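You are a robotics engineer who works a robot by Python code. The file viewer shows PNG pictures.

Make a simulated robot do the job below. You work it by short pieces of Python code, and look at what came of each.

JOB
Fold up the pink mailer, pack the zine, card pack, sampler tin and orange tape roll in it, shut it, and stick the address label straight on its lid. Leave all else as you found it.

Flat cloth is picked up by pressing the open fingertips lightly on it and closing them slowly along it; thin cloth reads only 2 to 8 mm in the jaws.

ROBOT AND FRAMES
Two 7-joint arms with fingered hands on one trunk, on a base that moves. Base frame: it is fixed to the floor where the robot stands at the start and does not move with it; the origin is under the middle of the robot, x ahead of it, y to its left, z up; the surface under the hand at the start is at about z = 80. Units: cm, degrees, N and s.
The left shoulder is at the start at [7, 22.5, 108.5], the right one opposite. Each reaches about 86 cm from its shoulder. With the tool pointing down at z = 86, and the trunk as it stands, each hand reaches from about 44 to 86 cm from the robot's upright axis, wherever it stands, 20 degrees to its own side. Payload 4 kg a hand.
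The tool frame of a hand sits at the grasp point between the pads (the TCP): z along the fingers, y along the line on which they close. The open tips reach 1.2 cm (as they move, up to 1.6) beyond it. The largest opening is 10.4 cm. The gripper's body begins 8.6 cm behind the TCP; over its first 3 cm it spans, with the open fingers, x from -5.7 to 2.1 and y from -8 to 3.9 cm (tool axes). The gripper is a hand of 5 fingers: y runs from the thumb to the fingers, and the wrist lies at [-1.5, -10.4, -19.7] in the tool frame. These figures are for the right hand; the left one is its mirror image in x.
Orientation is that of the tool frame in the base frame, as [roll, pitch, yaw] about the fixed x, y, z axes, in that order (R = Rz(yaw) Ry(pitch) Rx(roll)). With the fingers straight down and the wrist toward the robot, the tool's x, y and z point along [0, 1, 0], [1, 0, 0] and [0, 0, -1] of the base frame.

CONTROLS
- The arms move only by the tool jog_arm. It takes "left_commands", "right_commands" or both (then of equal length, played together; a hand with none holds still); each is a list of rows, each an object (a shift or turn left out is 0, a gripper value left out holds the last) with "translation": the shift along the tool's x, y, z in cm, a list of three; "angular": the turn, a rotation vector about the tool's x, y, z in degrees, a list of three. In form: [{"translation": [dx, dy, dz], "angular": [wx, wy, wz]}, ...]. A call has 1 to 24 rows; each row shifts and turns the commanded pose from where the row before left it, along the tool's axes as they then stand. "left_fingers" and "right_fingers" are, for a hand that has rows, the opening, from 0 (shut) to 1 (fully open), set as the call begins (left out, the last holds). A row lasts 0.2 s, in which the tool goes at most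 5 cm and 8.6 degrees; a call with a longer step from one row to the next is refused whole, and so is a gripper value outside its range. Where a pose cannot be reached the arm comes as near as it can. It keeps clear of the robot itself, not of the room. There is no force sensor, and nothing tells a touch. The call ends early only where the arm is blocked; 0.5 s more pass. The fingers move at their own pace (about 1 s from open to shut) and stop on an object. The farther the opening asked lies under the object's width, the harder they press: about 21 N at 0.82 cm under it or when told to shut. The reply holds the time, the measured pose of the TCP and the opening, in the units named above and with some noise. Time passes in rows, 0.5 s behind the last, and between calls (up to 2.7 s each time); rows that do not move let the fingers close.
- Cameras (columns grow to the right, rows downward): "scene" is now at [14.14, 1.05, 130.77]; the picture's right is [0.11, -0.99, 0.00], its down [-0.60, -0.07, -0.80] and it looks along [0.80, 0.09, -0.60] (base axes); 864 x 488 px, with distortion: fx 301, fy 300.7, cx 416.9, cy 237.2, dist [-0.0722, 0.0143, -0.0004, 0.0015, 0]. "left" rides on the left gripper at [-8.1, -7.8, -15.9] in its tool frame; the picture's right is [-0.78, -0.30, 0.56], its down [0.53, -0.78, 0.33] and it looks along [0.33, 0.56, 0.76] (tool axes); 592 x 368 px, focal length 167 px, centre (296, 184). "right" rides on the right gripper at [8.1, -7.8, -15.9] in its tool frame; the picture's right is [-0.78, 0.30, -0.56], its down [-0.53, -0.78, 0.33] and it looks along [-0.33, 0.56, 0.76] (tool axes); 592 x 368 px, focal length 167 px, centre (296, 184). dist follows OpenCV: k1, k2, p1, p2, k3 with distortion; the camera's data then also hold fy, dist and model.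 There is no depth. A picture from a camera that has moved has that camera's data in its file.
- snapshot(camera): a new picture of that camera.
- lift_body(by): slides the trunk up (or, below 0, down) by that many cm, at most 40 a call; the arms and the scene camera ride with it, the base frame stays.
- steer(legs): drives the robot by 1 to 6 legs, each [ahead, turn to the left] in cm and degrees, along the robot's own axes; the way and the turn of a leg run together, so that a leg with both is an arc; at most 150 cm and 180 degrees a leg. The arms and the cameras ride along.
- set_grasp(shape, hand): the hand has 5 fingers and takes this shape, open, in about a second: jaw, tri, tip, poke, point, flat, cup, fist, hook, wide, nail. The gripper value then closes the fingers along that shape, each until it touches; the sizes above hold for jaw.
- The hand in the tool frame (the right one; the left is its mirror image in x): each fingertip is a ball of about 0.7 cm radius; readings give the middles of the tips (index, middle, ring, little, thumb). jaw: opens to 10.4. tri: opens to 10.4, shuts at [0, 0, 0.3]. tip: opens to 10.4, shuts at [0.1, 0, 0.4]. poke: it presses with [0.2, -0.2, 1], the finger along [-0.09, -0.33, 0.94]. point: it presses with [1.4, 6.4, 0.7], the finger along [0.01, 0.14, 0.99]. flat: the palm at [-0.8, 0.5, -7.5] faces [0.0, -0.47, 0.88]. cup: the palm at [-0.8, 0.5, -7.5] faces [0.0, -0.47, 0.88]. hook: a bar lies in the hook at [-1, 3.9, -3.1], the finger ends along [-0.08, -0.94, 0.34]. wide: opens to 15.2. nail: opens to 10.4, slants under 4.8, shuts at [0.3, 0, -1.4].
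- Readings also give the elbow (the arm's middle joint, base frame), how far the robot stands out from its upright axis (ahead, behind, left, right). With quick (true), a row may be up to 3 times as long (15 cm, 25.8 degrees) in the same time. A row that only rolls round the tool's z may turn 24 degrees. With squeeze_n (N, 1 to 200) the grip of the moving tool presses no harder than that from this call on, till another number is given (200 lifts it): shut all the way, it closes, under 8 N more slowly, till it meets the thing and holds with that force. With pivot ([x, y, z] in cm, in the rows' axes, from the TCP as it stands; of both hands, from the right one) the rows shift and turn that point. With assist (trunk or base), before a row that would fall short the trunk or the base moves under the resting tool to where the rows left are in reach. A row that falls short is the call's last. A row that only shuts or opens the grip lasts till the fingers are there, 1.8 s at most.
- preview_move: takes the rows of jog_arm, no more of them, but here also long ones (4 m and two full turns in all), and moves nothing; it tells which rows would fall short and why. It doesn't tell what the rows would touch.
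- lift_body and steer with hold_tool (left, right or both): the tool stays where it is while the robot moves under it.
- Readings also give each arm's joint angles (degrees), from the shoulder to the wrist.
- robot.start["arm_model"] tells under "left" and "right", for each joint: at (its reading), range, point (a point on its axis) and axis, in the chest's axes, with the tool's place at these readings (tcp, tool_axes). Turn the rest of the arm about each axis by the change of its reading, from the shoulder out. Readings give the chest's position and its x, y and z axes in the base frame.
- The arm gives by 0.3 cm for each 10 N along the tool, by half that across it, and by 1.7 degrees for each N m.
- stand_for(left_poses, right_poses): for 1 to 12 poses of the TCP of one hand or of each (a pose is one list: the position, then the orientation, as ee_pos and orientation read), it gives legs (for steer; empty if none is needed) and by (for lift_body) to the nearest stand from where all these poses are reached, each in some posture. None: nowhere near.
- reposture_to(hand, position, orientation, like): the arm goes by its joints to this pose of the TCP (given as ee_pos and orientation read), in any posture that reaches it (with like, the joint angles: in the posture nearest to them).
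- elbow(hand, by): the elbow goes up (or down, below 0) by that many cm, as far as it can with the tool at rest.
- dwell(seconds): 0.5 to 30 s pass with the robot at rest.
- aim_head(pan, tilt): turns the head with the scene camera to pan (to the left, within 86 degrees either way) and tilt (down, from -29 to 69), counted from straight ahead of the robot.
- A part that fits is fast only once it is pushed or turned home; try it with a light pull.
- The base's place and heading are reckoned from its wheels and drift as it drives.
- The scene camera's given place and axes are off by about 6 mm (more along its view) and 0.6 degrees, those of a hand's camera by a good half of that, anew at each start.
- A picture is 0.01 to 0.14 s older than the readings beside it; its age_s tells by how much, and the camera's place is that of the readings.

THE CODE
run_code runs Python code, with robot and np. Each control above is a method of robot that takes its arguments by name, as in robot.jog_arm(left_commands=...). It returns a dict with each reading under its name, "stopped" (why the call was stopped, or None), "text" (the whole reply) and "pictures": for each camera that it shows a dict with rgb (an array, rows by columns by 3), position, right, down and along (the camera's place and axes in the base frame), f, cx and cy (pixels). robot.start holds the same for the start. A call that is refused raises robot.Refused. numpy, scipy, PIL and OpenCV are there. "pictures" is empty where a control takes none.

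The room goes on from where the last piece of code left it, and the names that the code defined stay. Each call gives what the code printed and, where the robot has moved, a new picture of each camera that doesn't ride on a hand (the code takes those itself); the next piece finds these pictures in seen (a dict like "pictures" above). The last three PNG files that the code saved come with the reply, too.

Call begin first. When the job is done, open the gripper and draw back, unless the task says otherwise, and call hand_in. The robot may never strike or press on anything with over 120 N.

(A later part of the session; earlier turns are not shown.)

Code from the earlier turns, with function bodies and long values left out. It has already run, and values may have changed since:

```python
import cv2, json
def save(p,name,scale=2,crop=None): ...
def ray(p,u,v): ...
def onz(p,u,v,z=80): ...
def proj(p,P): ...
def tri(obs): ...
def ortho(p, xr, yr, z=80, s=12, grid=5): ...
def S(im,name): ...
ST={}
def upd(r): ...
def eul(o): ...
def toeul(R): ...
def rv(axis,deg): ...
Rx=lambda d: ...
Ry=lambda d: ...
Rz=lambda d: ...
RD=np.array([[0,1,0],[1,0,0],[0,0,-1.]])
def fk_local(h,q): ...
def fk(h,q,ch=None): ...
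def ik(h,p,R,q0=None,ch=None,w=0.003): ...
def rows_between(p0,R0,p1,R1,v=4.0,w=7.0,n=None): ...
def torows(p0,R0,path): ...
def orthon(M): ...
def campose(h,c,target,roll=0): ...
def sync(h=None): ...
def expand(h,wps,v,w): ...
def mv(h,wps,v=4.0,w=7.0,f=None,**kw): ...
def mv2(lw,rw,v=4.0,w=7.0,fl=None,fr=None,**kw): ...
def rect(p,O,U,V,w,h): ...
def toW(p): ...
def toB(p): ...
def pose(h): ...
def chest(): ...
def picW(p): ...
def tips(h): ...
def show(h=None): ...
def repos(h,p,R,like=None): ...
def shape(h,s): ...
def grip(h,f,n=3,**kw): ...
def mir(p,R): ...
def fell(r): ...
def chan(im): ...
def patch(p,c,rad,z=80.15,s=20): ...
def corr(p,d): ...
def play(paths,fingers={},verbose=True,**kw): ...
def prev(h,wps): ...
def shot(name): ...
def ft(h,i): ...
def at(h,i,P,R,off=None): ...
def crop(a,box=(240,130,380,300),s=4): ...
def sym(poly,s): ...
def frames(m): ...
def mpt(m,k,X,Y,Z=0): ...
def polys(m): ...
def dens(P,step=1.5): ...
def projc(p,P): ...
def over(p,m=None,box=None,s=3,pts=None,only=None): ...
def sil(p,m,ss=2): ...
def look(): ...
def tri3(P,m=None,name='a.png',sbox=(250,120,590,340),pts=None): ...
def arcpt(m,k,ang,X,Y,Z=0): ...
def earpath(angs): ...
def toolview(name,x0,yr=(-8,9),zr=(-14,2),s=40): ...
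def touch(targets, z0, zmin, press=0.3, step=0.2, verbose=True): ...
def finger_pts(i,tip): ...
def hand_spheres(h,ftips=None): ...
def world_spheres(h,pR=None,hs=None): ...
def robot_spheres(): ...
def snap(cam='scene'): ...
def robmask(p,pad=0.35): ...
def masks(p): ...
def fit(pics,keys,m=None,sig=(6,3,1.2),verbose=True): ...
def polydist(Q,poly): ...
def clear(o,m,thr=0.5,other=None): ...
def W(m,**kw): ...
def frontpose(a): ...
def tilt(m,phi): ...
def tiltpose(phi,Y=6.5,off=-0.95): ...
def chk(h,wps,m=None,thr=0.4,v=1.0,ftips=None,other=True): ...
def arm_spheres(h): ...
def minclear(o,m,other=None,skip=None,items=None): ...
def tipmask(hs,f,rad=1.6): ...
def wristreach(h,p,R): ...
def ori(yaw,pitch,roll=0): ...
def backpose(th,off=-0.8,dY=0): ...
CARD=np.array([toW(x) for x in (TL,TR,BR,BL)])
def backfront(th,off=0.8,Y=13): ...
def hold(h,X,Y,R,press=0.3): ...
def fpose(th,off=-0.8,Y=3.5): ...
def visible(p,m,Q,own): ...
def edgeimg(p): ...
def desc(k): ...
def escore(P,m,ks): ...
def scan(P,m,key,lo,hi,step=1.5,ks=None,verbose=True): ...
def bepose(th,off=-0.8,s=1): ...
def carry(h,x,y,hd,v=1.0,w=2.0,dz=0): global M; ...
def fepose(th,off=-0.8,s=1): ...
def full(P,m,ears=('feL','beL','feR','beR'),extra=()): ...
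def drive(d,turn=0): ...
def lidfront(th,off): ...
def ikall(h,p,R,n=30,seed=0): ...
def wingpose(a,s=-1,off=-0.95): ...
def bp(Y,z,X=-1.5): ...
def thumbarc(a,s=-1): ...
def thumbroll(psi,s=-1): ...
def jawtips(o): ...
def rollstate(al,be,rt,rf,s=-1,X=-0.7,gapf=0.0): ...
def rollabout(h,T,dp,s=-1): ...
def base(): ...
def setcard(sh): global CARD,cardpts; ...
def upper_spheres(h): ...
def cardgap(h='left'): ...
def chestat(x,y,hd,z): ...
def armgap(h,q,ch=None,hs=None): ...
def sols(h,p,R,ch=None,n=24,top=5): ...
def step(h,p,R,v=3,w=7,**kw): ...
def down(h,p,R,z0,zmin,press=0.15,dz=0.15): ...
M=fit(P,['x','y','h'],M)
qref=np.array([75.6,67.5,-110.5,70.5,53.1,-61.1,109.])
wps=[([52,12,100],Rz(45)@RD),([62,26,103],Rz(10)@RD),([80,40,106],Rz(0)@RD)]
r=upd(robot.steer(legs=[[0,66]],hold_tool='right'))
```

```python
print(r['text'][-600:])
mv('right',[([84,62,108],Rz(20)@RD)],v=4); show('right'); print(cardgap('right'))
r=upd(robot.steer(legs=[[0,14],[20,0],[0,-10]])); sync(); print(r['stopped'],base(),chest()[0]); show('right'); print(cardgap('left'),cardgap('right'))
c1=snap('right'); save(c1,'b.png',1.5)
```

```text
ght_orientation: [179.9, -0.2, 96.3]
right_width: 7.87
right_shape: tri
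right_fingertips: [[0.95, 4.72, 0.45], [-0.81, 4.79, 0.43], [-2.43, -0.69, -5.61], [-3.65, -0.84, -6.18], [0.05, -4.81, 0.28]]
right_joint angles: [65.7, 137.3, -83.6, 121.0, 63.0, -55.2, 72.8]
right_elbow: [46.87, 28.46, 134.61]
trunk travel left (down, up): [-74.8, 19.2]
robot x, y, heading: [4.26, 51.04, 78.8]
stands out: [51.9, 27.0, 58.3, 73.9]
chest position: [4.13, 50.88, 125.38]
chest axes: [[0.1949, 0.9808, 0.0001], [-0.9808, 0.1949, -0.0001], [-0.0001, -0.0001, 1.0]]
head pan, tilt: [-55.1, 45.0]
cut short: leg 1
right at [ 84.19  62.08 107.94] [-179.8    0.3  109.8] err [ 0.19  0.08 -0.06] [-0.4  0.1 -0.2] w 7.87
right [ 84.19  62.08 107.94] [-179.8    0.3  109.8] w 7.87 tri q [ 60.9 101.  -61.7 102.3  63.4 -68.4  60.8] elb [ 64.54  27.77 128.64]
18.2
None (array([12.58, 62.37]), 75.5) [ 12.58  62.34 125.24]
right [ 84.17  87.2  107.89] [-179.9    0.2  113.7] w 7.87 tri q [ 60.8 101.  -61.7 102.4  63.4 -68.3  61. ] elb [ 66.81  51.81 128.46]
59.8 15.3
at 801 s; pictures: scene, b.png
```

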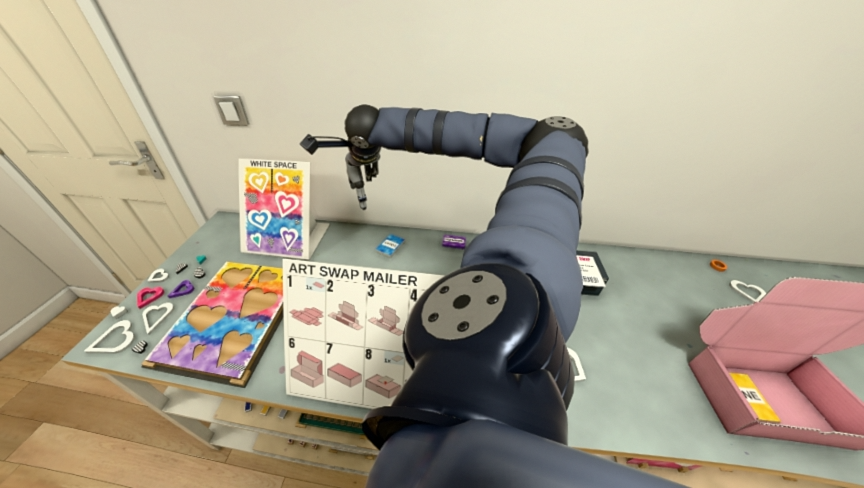

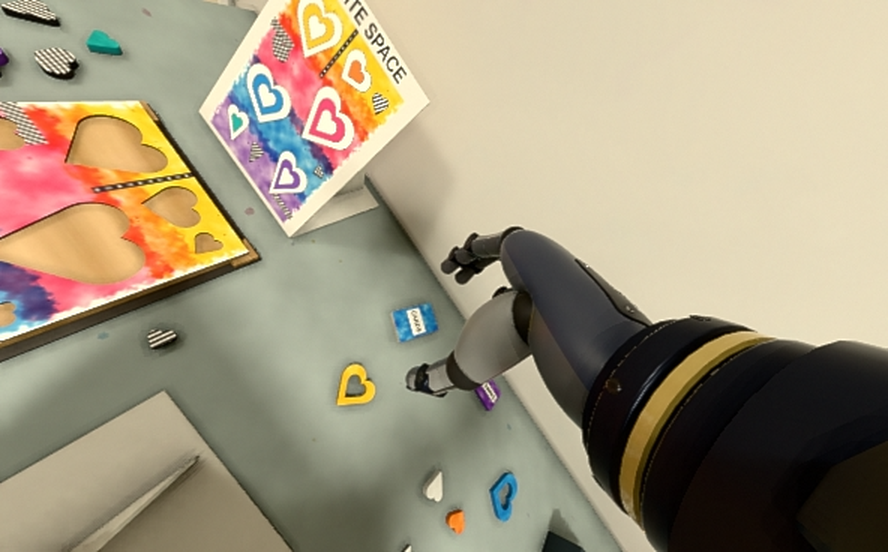

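```python
s=snap('scene'); S(over(s,None,(200,180,560,420),3,pts=CARD),'a.png')
Rc=Rz(68)@Rx(-12)@RD
ok=step('right',[92,82,98],Rz(50)@Rx(-8)@RD) and step('right',[95,83,89],Rc)
c2=snap('right')
S(np.hstack([ortho(p,(78,110),(56,94),81.2,16,2) for p in (c1,c2)]),'b.png'); save(c2,'c.png',1.5)
```

```text
right [91.9  82.16 98.07] [179.7   8.  140. ] w 7.87 tri q [ 53.4 102.7 -75.3  85.1  80.7 -34.5  16.9] elb [ 66.45  51.29 128.36]
   gap 15.1
right [94.96 82.98 89.  ] [180.   12.  158.2] w 7.87 tri q [ 51.5  90.8 -85.6  65.3 118.3 -21.7 -36.2] elb [ 68.24  56.37 124.01]
   gap 11.7
at 804 s; pictures: scene, a.png, b.png, c.png
```

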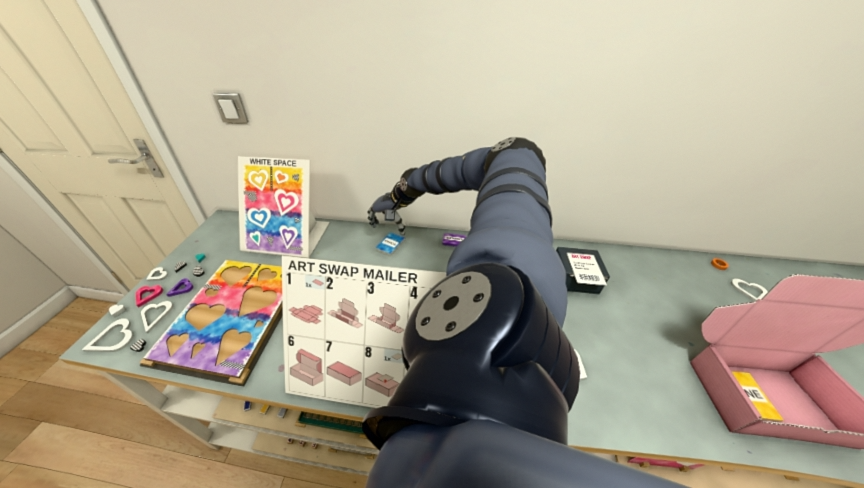

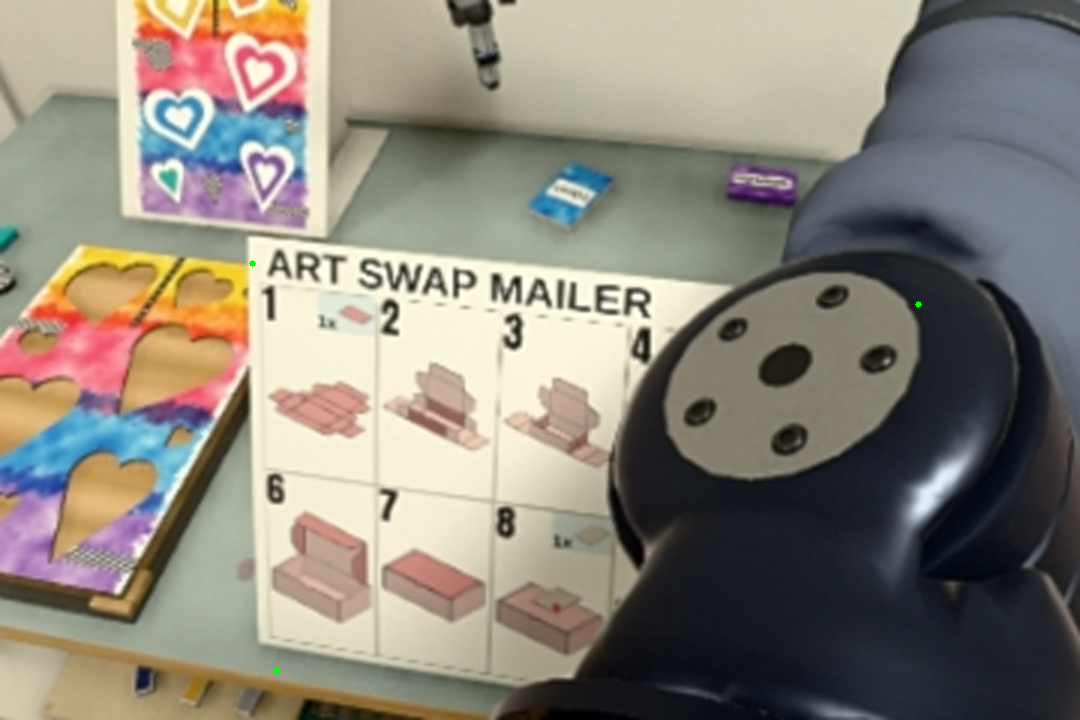

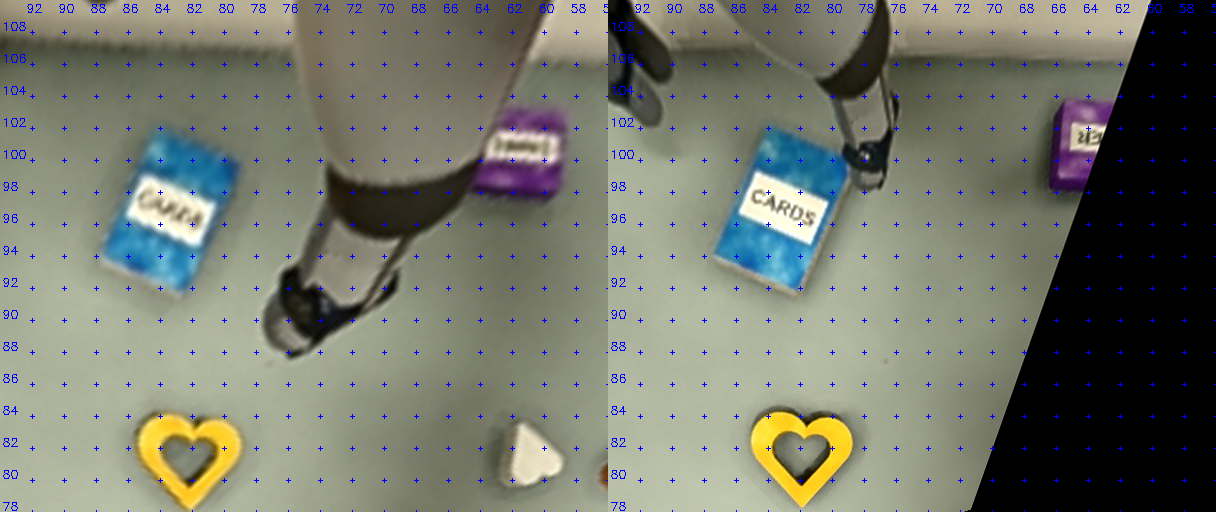

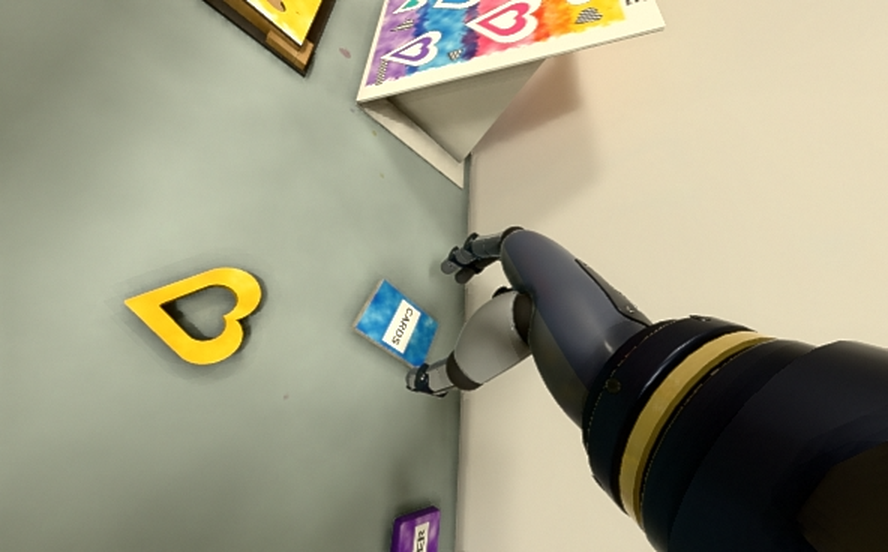

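```python
Rc=Rz(68.3)@Rx(-7)@RD
step('right',[97.05,83.15,85],Rc); c3=snap('right')
if cardgap('right')>6:
    zc=down('right',[97.05,83.15],Rc,82.0,80.9,press=0.12,dz=0.2); print(cardgap('right'))
c4=snap('right'); S(np.hstack([cv2.resize(p['rgb'][160:330,190:360],None,fx=4,fy=4,interpolation=cv2.INTER_CUBIC) for p in (c3,c4)]),'a.png')
```

```text
right [97.01 83.13 84.92] [-179.7    6.9  158.6] w 7.87 tri q [ 46.2  80.7 -83.9  45.2 146.7 -29.4 -62.6] elb [ 68.8   60.7  119.46]
   gap 8.0
0.12000000000000455
(81.8, np.float64(-0.06), [81.27, 81.51, 81.6])
(81.6, np.float64(-0.21), [80.93, 81.17, 81.24])
(81.4, np.float64(-0.07), [80.86, 81.1, 81.19])
(81.2, np.float64(-0.03), [80.71, 80.95, 81.02])
(81.0, np.float64(0.18), [80.73, 80.96, 81.02])
5.0
at 809 s; pictures: scene, a.png
```

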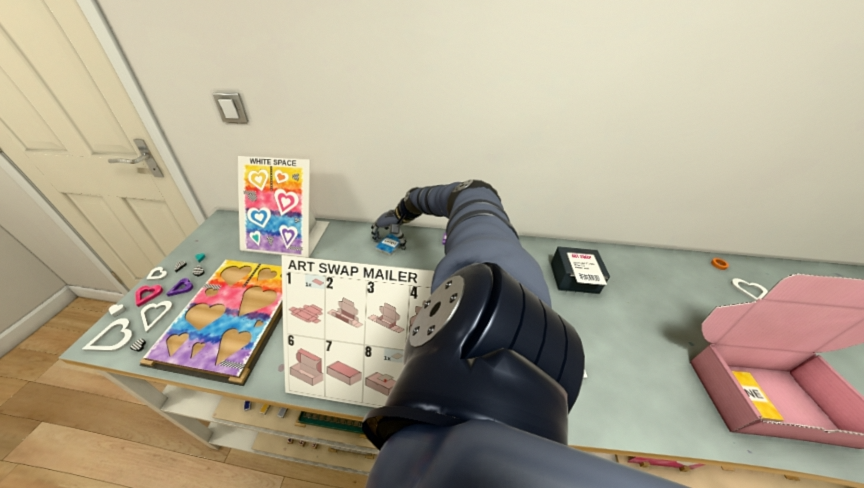

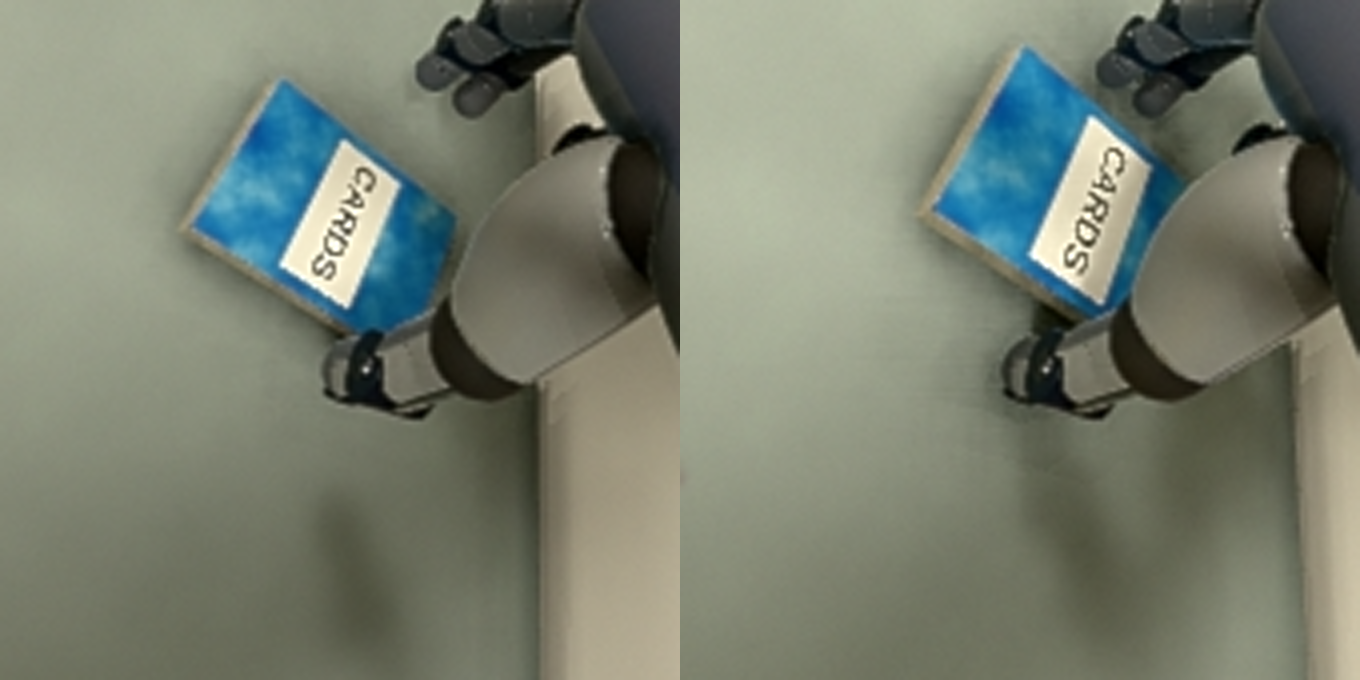

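```python
mv('right',[([97.05,83.15,81.12],Rc)],v=1,verbose=False)
grip('right',0.25,9,squeeze_n=8); print(ST['right_fingertips'])
mv('right',[([97.0,83.15,84],Rc)],v=0.6)
c5=snap('right')
if ST['right_width']>4.5:
    mv('right',[([94,82,92],Rc)],v=2); show('right'); print(cardgap('right'))
c6=snap('right'); S(np.hstack([cv2.resize(p['rgb'][160:330,190:360],None,fx=4,fy=4,interpolation=cv2.INTER_CUBIC) for p in (c5,c6)]),'a.png')
```

```text
right at [97.06 83.2  81.2 ] [179.7   7.  158.3] err [0.01 0.05 0.08] [ 0.3 -0.1  0. ] w 5.29
[[0.87, 3.43, 0.33], [-0.89, 3.28, 0.42], [-2.49, -0.49, -6.49], [-3.68, -0.59, -7.06], [0.05, -3.52, 0.29]]
right at [97.12 83.18 84.  ] [-179.9    7.1  158.4] err [0.12 0.03 0.  ] [-0.1 -0.1  0.1] w 5.29
right at [94.14 82.08 91.99] [-179.9    7.   158.4] err [ 0.14  0.08 -0.01] [-0.1  0.   0.1] w 5.29
right [94.14 82.08 91.99] [-179.9    7.   158.4] w 5.29 tri q [ 36.1  95.4 -69.5  67.5 129.9 -26.7 -43.4] elb [ 68.07  55.08 125.61]
12.9
at 815 s; pictures: scene, a.png
```

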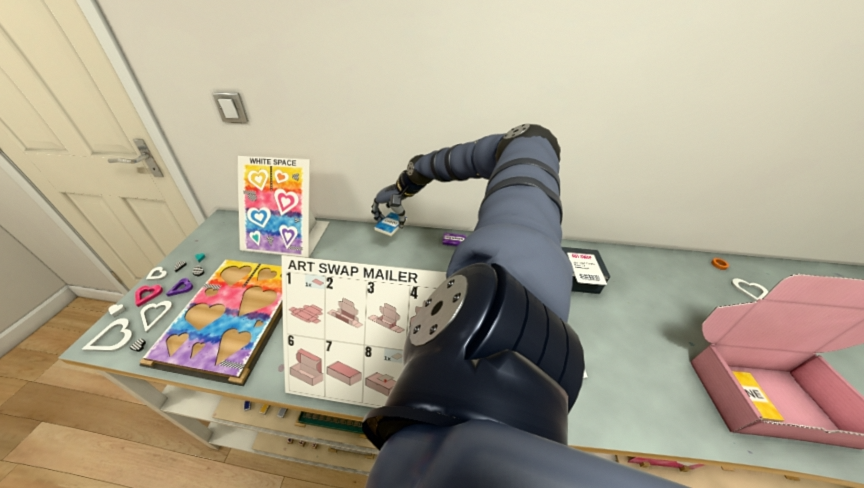

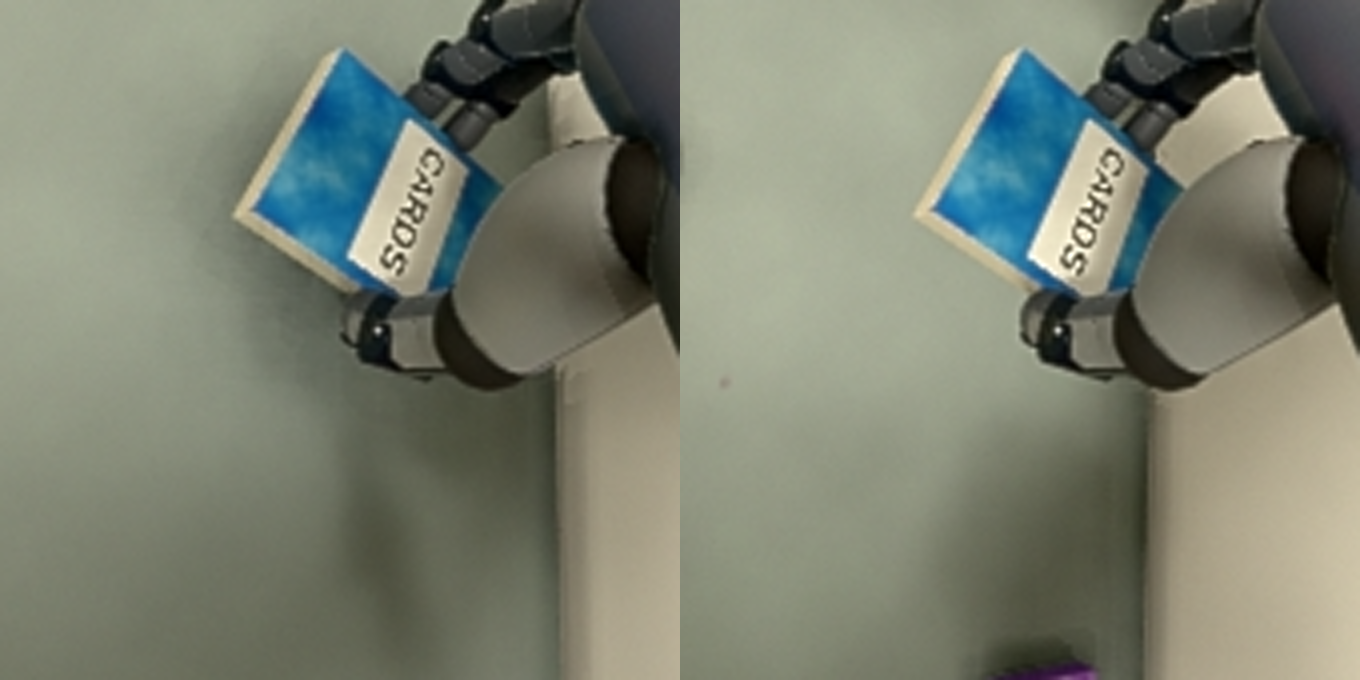

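```python
Lc=Rx(-7)@RD
mv('right',[([86,82,104],Rz(30)@Lc)],v=3); show('right'); print(cardgap('right'))
r=upd(robot.steer(legs=[[0,10],[-20,0],[0,-12]])); sync(); print(r['stopped'],base(),chest()[0]); show('right'); print(cardgap('left'),cardgap('right'))
mv('right',[([80,40,100],Rz(10)@Lc)],v=3); show('right')
r=upd(robot.steer(legs=[[0,-58]],hold_tool='right')); sync(); print(r['stopped'],base(),chest()[0]); show('right'); print(cardgap('left'),cardgap('right'))
upd(robot.aim_head(pan=-52,tilt=45))
```

```text
right at [ 86.    82.1  104.08] [179.8   6.8 119.9] err [-0.    0.1   0.08] [ 0.3 -0.1 -0.1] w 5.28
right [ 86.    82.1  104.08] [179.8   6.8 119.9] w 5.28 tri q [ 15.6 118.6 -45.8 103.6  70.1 -39.4  64.7] elb [ 64.09  53.52 139.49]
15.7
None (array([10.7 , 42.45]), 73.2) [ 11.02  42.29 124.71]
right [ 85.27  59.24 104.15] [179.8   6.9 117.9] w 5.28 tri q [ 14.5 119.  -45.4 103.5  70.5 -38.8  64.8] elb [ 62.08  31.65 139.24]
56.6 15.6
right at [79.91 39.96 99.96] [-179.8    7.1  100.1] err [-0.09 -0.04 -0.04] [-0.1  0.2  0.1] w 5.28
right [79.91 39.96 99.96] [-179.8    7.1  100.1] w 5.28 tri q [ 33.4 134.2 -84.2 120.1  46.8 -31.5  92.9] elb [ 55.44  24.2  142.98]
None (array([11.22, 42.57]), 16.8) [ 11.06  42.18 124.49]
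right [79.99 41.93 99.96] [-179.8    6.9  101.5] w 5.27 tri q [ 56.8  27.9 -46.4  87.3  27.1 -88.7  39.1] elb [ 53.07  16.66 109.16]
20.8 11.4
at 832 s; pictures: scene
```

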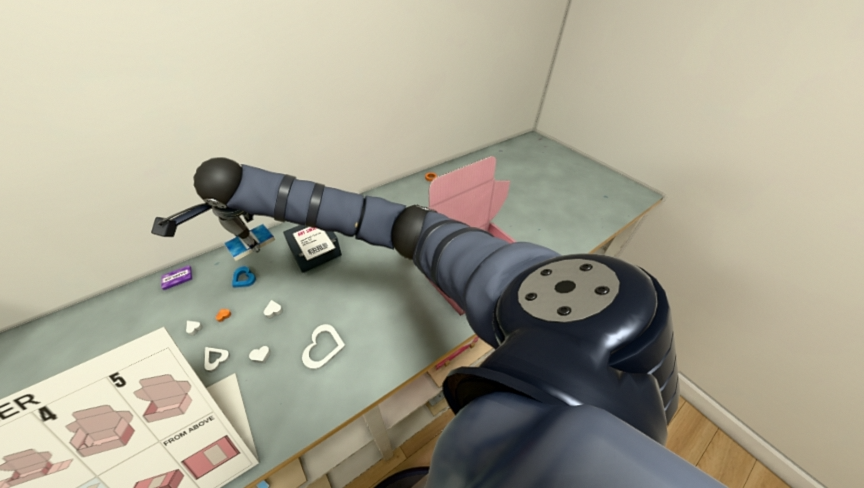

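```python
def lidgap(h,m=None):
    o=np.vstack([arm_spheres(h),upper_spheres(h)]); c=clear(o,m or M,30); return min(c.items(),key=lambda x:x[1])
print(lidgap('right'))
upd(robot.elbow(hand='right',by=14)); show('right'); print(lidgap('right'))
ok=step('right',[62,26,98],Rz(20)@Lc); print(lidgap('right'))
ok=ok and step('right',[52,12,97],Rz(55)@Lc); print(lidgap('right'))
ok=ok and step('right',[52,-5,95],Rz(90)@Lc); print(lidgap('right'))
P=[snap('scene'),snap('right')]
M=fit(P,['x','y','h'],M)
S(over(P[0],M,(380,130,600,330),5),'a.png'); S(over(P[1],M,None,2),'b.png')
```

```text
('dL:arm', 9.8)
right [79.97 41.95 99.77] [-179.8    6.9  101.4] w 5.27 tri q [ 88.8  37.2 -96.5  87.4  53.4 -69.1  62.5] elb [ 55.99  13.18 123.58]
('tuck:arm', 13.5)
right [62.2  25.99 97.94] [180.    6.7 110.1] w 5.27 tri q [ 83.   78.8 -98.7 134.3  41.6 -65.2  62.4] elb [ 41.38  -5.62 123.8 ]
   gap 23.3
('tuck:arm', 17.3)
right [52.1  11.96 96.98] [-180.     7.   144.8] w 5.27 tri q [  77.8  118.7 -100.1  132.9   94.   -34.8  -34. ] elb [ 19.25  -9.79 127.22]
   gap 37.8
('tuck:arm', 17.2)
right [52.05 -5.1  94.89] [ 179.6    7.2 -179.9] w 5.28 tri q [  88.7  113.9 -106.5   90.6  130.   -74.6 -110.9] elb [ 22.02 -10.25 124.09]
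   gap 46.1
('tuck:arm', 11.5)
{'x': 55.29, 'y': -4.32, 'h': -0.17}
at 840 s; pictures: scene, a.png, b.png
```

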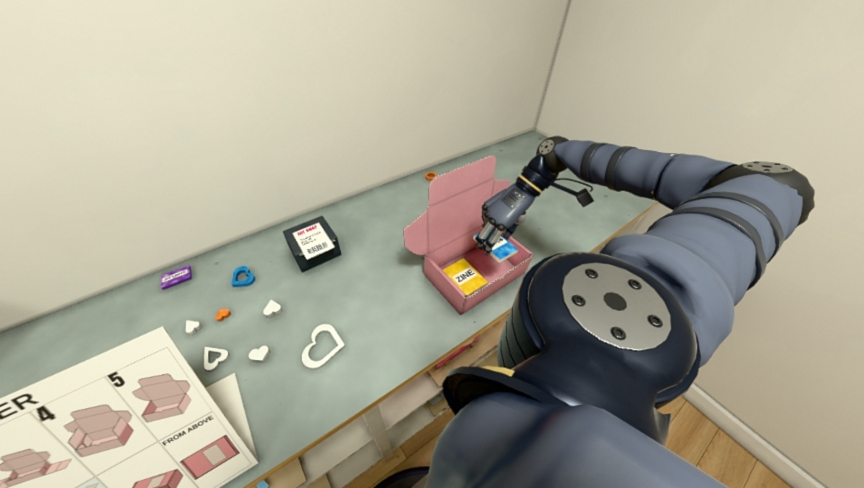

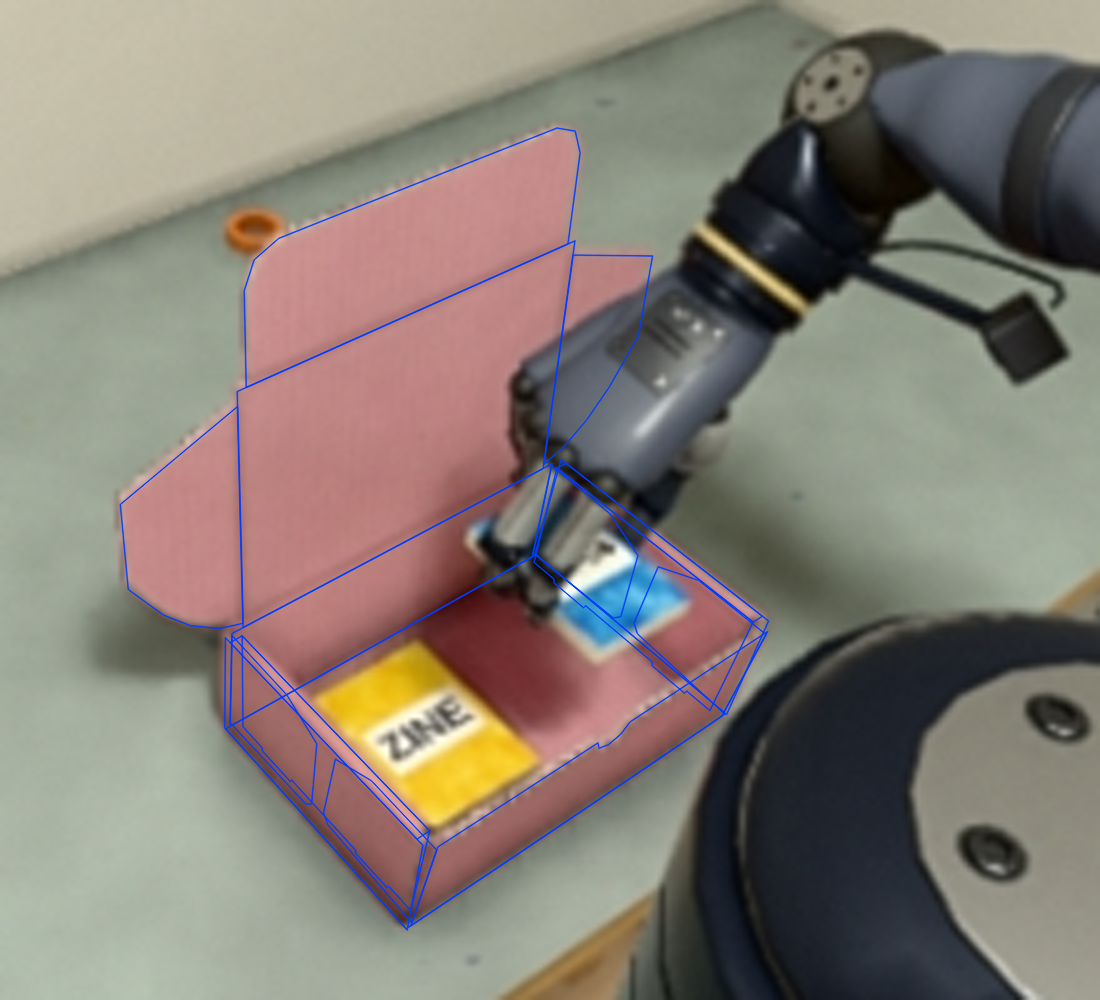

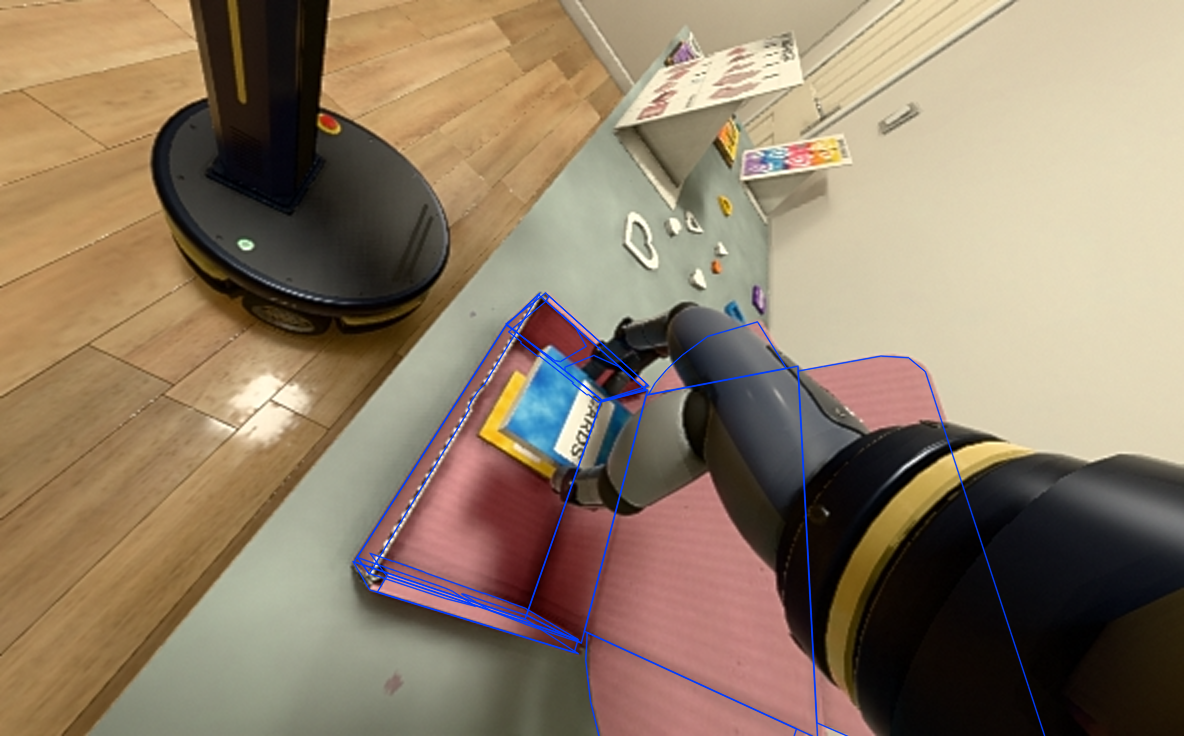

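```python
R=Rz(M['h']+90)@Lc
for Y in (-4.2,-4.6,-5.0):
    pt=mpt(M,'base',0.6,Y); print(Y,{k:v for k,v in chk('right',[([pt[0],pt[1],92],R),([pt[0],pt[1],81.5],R)],thr=1.5).items() if k[:4] not in('base','tabl')})
print(prev('right',[([pt[0],pt[1],92],R),([pt[0],pt[1],81.2],R)]))
```

```text
-4.2 {}
-4.6 {'sR:thumb': 1.2, 'iR:thumb': 1.2, 'feR:thumb': 1.4}
-5.0 {'sR:thumb': 0.8, 'iR:thumb': 0.8, 'beR:thumb': 1.2, 'feR:thumb': 1.0}
every row is in reach
at 840 s; pictures: scene
```

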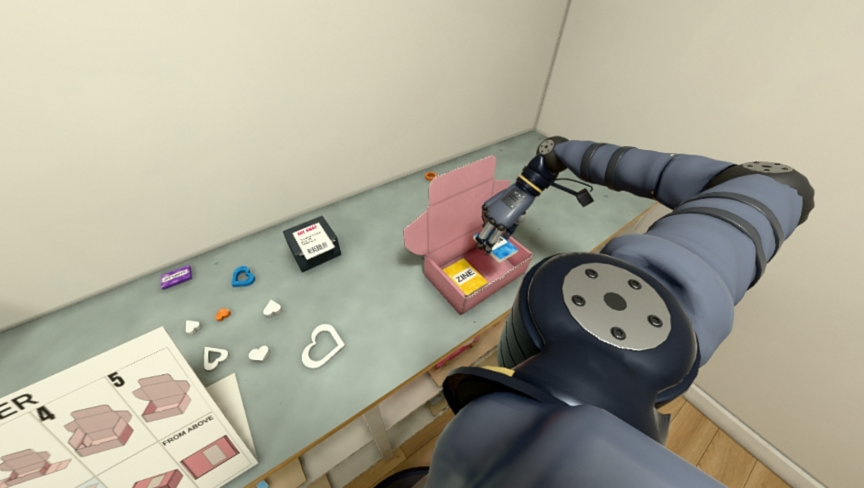

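```python
pt=mpt(M,'base',0.8,-4.7)
mv('right',[([pt[0],pt[1],92],R),([pt[0],pt[1],83.2],R)],v=1.8); show('right')
zc=down('right',pt,R,82.2,81.3,press=0.15,dz=0.2)
grip('right',0.60,4)
mv('right',[([pt[0],pt[1]+0.1,84],R),([pt[0]-0.3,pt[1]+0.5,90],R),([pt[0]-3,pt[1]+3,96],R)],v=2)
P=[snap('scene'),snap('right')]
S(over(P[0],None,(380,130,600,330),5),'a.png'); S(over(P[1],None,None,2),'b.png')
```

```text
right at [56.25 -9.17 83.07] [-179.8    7.1 -179.9] err [ 0.18 -0.15 -0.13] [-0.2 -0.1  0.2] w 5.28
right [56.25 -9.17 83.07] [-179.8    7.1 -179.9] w 5.28 tri q [  85.    91.6 -133.7   62.8  158.3  -64.8 -138.6] elb [ 34.1   -8.78 122.67]
-0.0799999999999983
(82.0, np.float64(-0.09), [81.38, 81.51, 81.58])
(81.8, np.float64(-0.01), [81.26, 81.39, 81.46])
(81.6, np.float64(0.17), [81.25, 81.38, 81.43])
right at [56.16 -9.09 81.56] [-180.     7.  -179.9] err [ 0.09 -0.06 -0.04] [-0.  -0.   0.3] w 6.38
right at [53.14 -6.18 95.9 ] [-179.9    7.  -180. ] err [ 0.07 -0.15 -0.1 ] [-0.1  0.   0.2] w 6.34
at 849 s; pictures: scene, a.png, b.png
```

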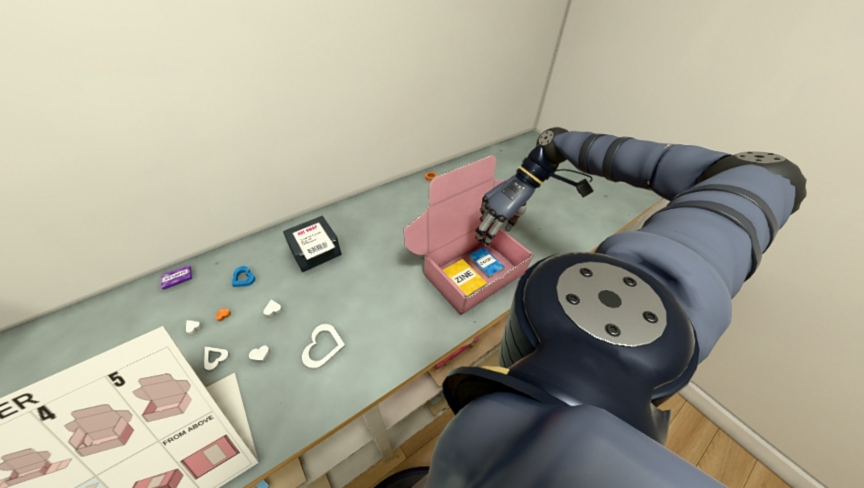

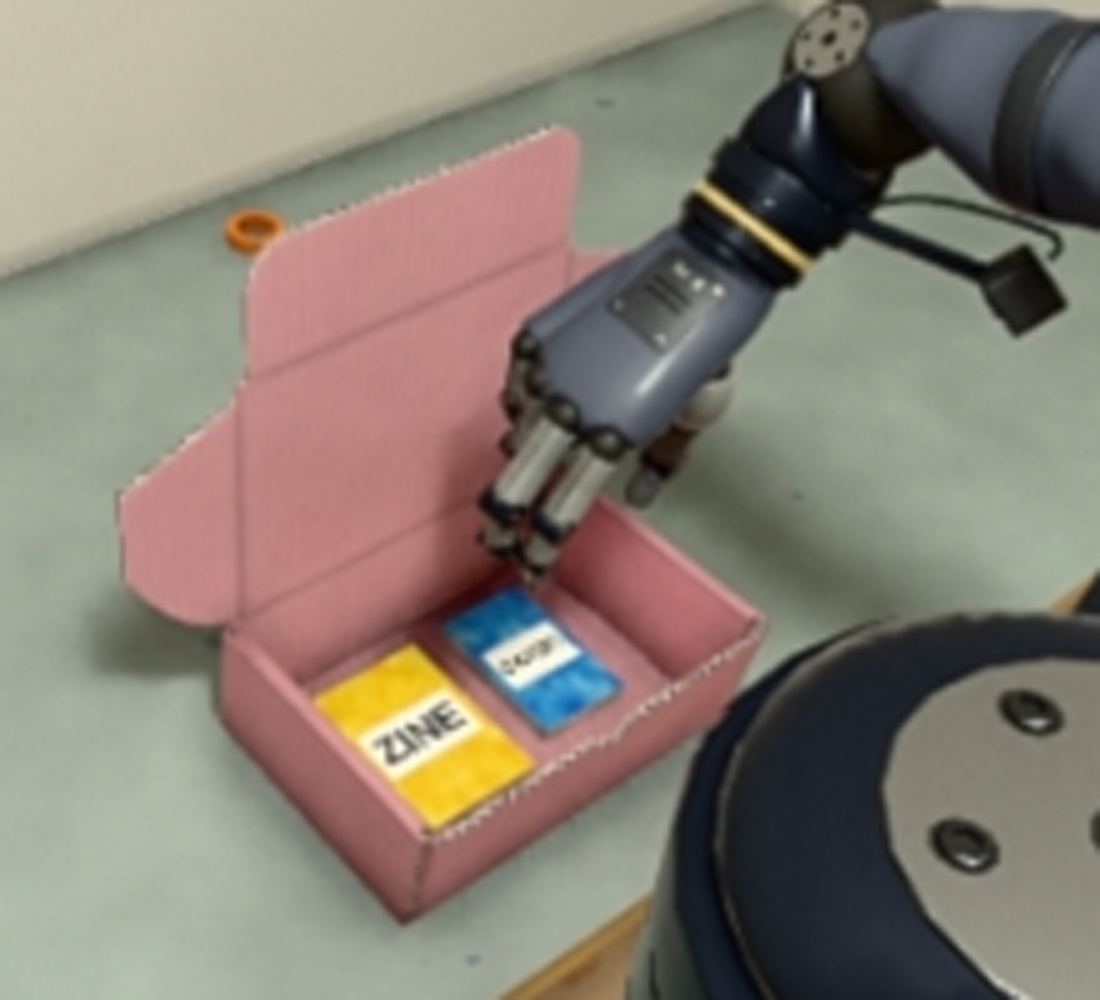

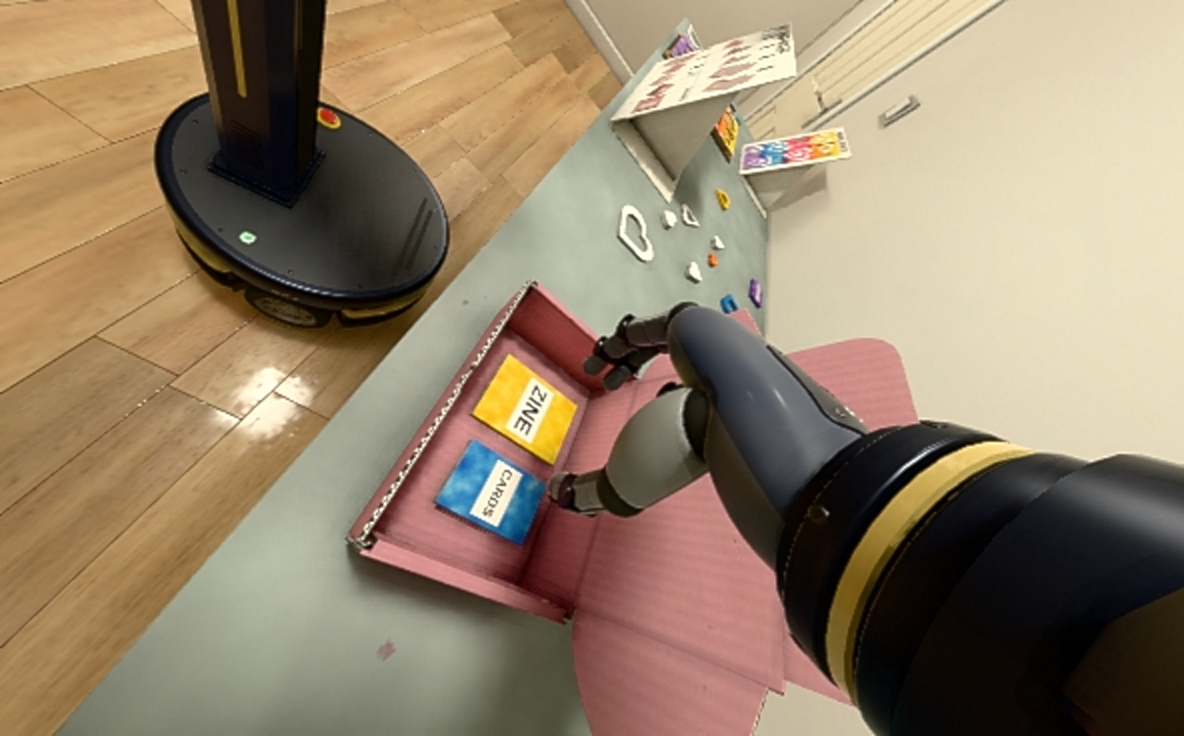

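```python
wps=[([52,12,100],Rz(45)@RD),([62,26,103],Rz(10)@RD),([82,46,104],Rz(0)@RD)]
print(prev('right',wps), chk('right',wps,thr=3))
mv('right',wps,v=4,w=8); show('right'); print(cardgap('right'),lidgap('right'))
r=upd(robot.steer(legs=[[0,56]],hold_tool='right')); sync(); print(r['stopped'],base(),chest()[0]); show('right'); print(cardgap('left'),cardgap('right'))
mv('right',[([86,54,104],Rz(0)@RD)],v=4)
r=upd(robot.steer(legs=[[0,82-base()[1]],[8,0],[0,-8]])); sync(); print(r['stopped'],base(),chest()[0]); show('right'); print(cardgap('left'),cardgap('right'))
upd(robot.aim_head(pan=-60,tilt=35))
step('right',[93,64,94],Rz(0)@RD); t1=snap('right')
step('right',[95,58,89],Rz(-3)@RD); t2=snap('right')
S(np.hstack([ortho(p,(90,110),(52,72),81.5,30,1) for p in (t1,t2)]),'b.png'); save(t2,'c.png',2)
```

```text
every row is in reach {}
right at [ 81.88  46.04 103.62] [179.8  -0.1  90.1] err [-0.12  0.04 -0.38] [ 0.1 -0.2  0.1] w 6.34
right [ 81.88  46.04 103.62] [179.8  -0.1  90.1] w 6.34 tri q [ 78.9  28.9 -74.3  78.7  45.1 -81.5  64.5] elb [ 56.23  17.66 119.49]
16.5 ('tuck:arm', 12.9)
None (array([10.96, 42.32]), 72.0) [ 11.05  42.28 124.47]
right [ 82.07  45.12 103.66] [180.    0.1  89.5] w 6.34 tri q [ 68.4 125.6 -82.8 116.6  59.2 -62.5  77.6] elb [ 56.1   18.05 131.31]
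55.9 16.8
right at [ 86.02  53.96 103.9 ] [-179.6    0.2   90. ] err [ 0.02 -0.04 -0.1 ] [-0.2  0.4 -0. ] w 6.34
None (array([11.68, 50.27]), 74.3) [ 11.98  50.26 124.56]
right [ 86.5   64.55 104.02] [-180.     0.1   92.1] w 6.34 tri q [ 65.9 108.8 -74.8 104.7  58.8 -69.8  78.3] elb [ 64.27  34.66 128.61]
56.8 17.8
right [92.87 63.96 93.9 ] [-179.8    0.1   90.1] w 6.34 tri q [ 59.9  99.2 -85.2  86.   56.2 -52.6  81.3] elb [ 66.59  39.2  126.22]
   gap 15.2
right [95.01 58.02 88.95] [-179.8    0.1   87.1] w 6.34 tri q [ 54.8  99.4 -93.1  79.5  57.2 -40.   85.6] elb [ 66.31  38.92 126.61]
   gap 15.3
at 871 s; pictures: scene, b.png, c.png
```

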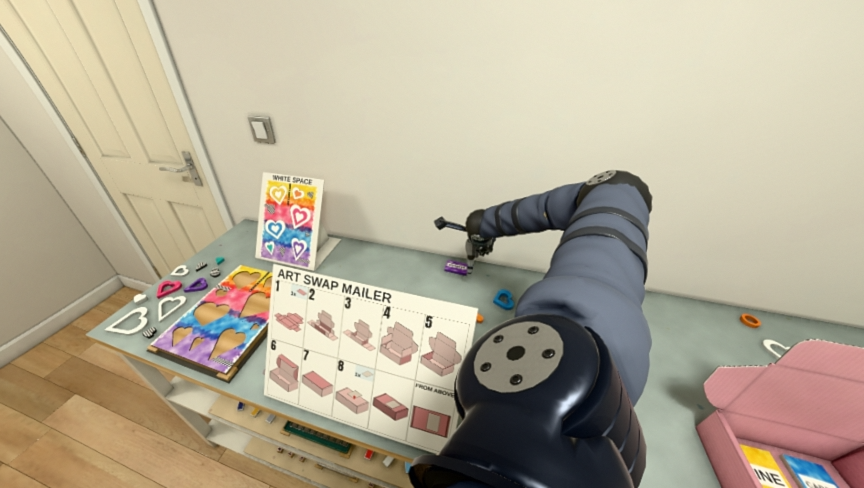

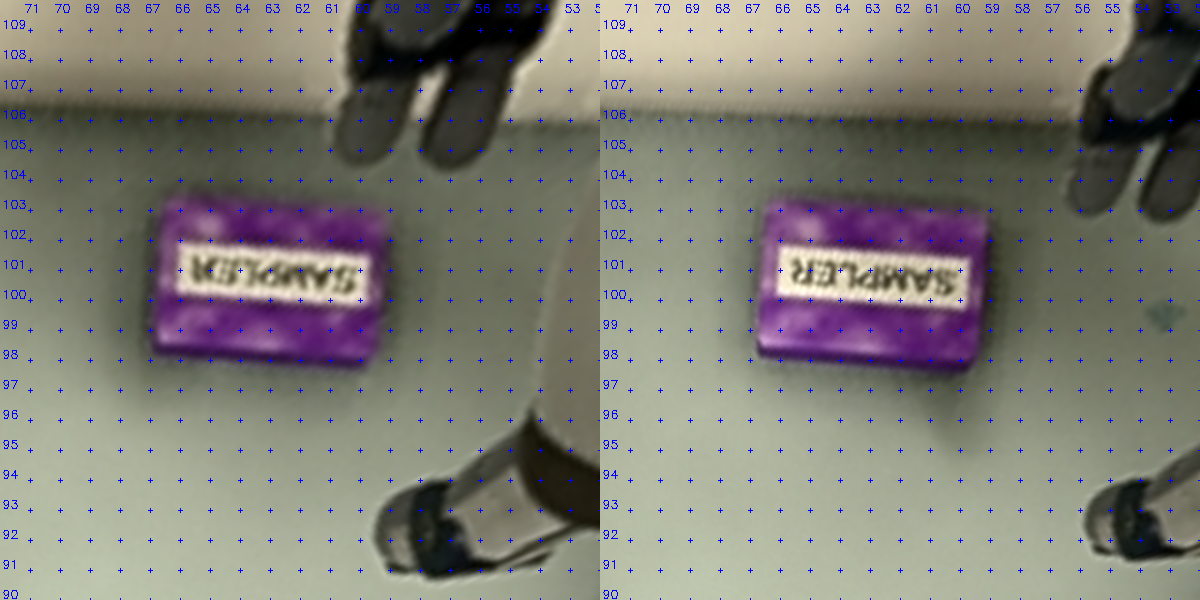

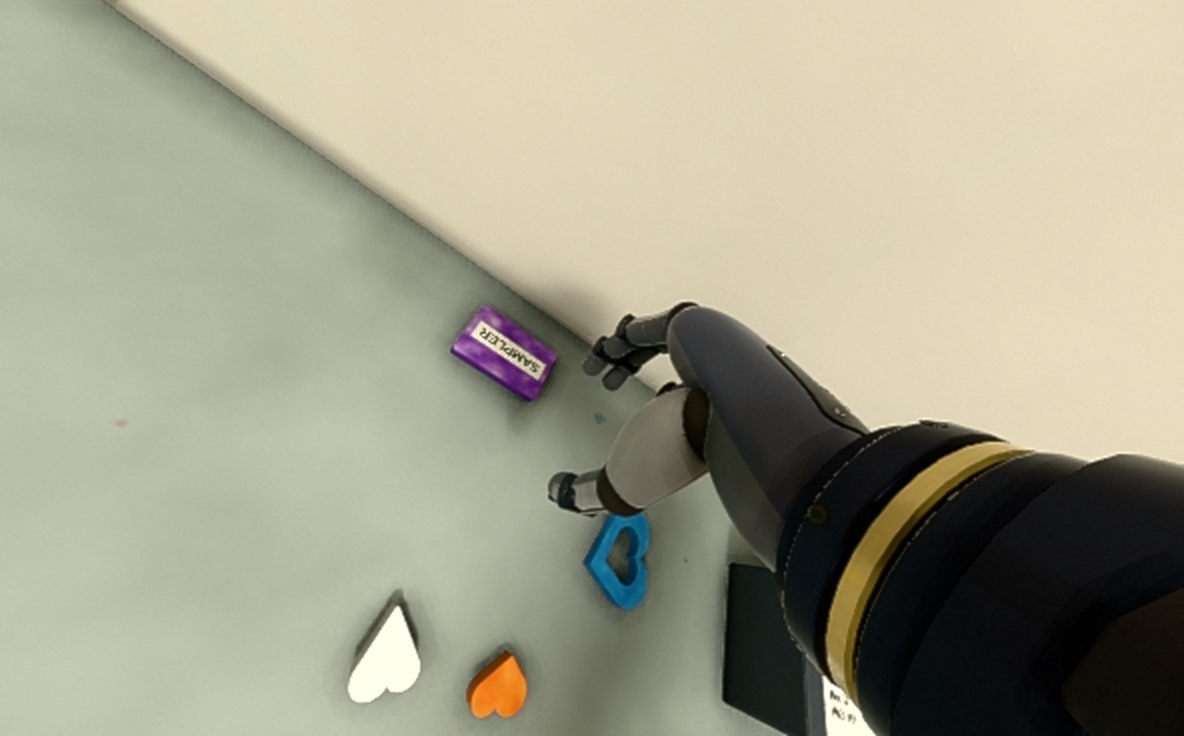

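```python
Lt=Ry(-2)@RD; Rt=Rz(-4.5)@Lt
tg=np.array([100.6,63.0,81.4]); o=world_spheres('right',(tg,Rt)); print((o[:,0]+o[:,3]).max(),prev('right',[(tg+[0,0,5],Rt),(tg,Rt)]))
step('right',tg+[0,0,6],Rt); step('right',tg+[0,0,2.3],Rt,v=1.2); t3=snap('right'); print(tips('right')[[0,1,4]].round(2))
S(np.hstack([cv2.resize(t3['rgb'][160:330,190:360],None,fx=4,fy=4,interpolation=cv2.INTER_CUBIC),cv2.resize(ortho(t3,(92,109),(54,71),81.4,40,1),(680,680))]),'a.png')
```

```text
106.3633452713073 every row is in reach
right [100.63  63.14  87.47] [178.3  -0.1  85.6] w 6.34 tri q [ 55.6  85.4 -89.9  58.4  62.5 -40.1  76.9] elb [ 68.23  45.55 122.03]
   gap 12.4
right [100.64  63.05  83.64] [178.3  -0.2  85.6] w 6.34 tri q [ 51.4  81.1 -91.5  53.   63.6 -35.2  79.1] elb [ 68.28  47.63 119.99]
   gap 10.2
[[104.63  63.56  83.39]
 [104.38  61.93  83.27]
 [ 96.81  63.36  83.3 ]]
at 873 s; pictures: scene, a.png
```

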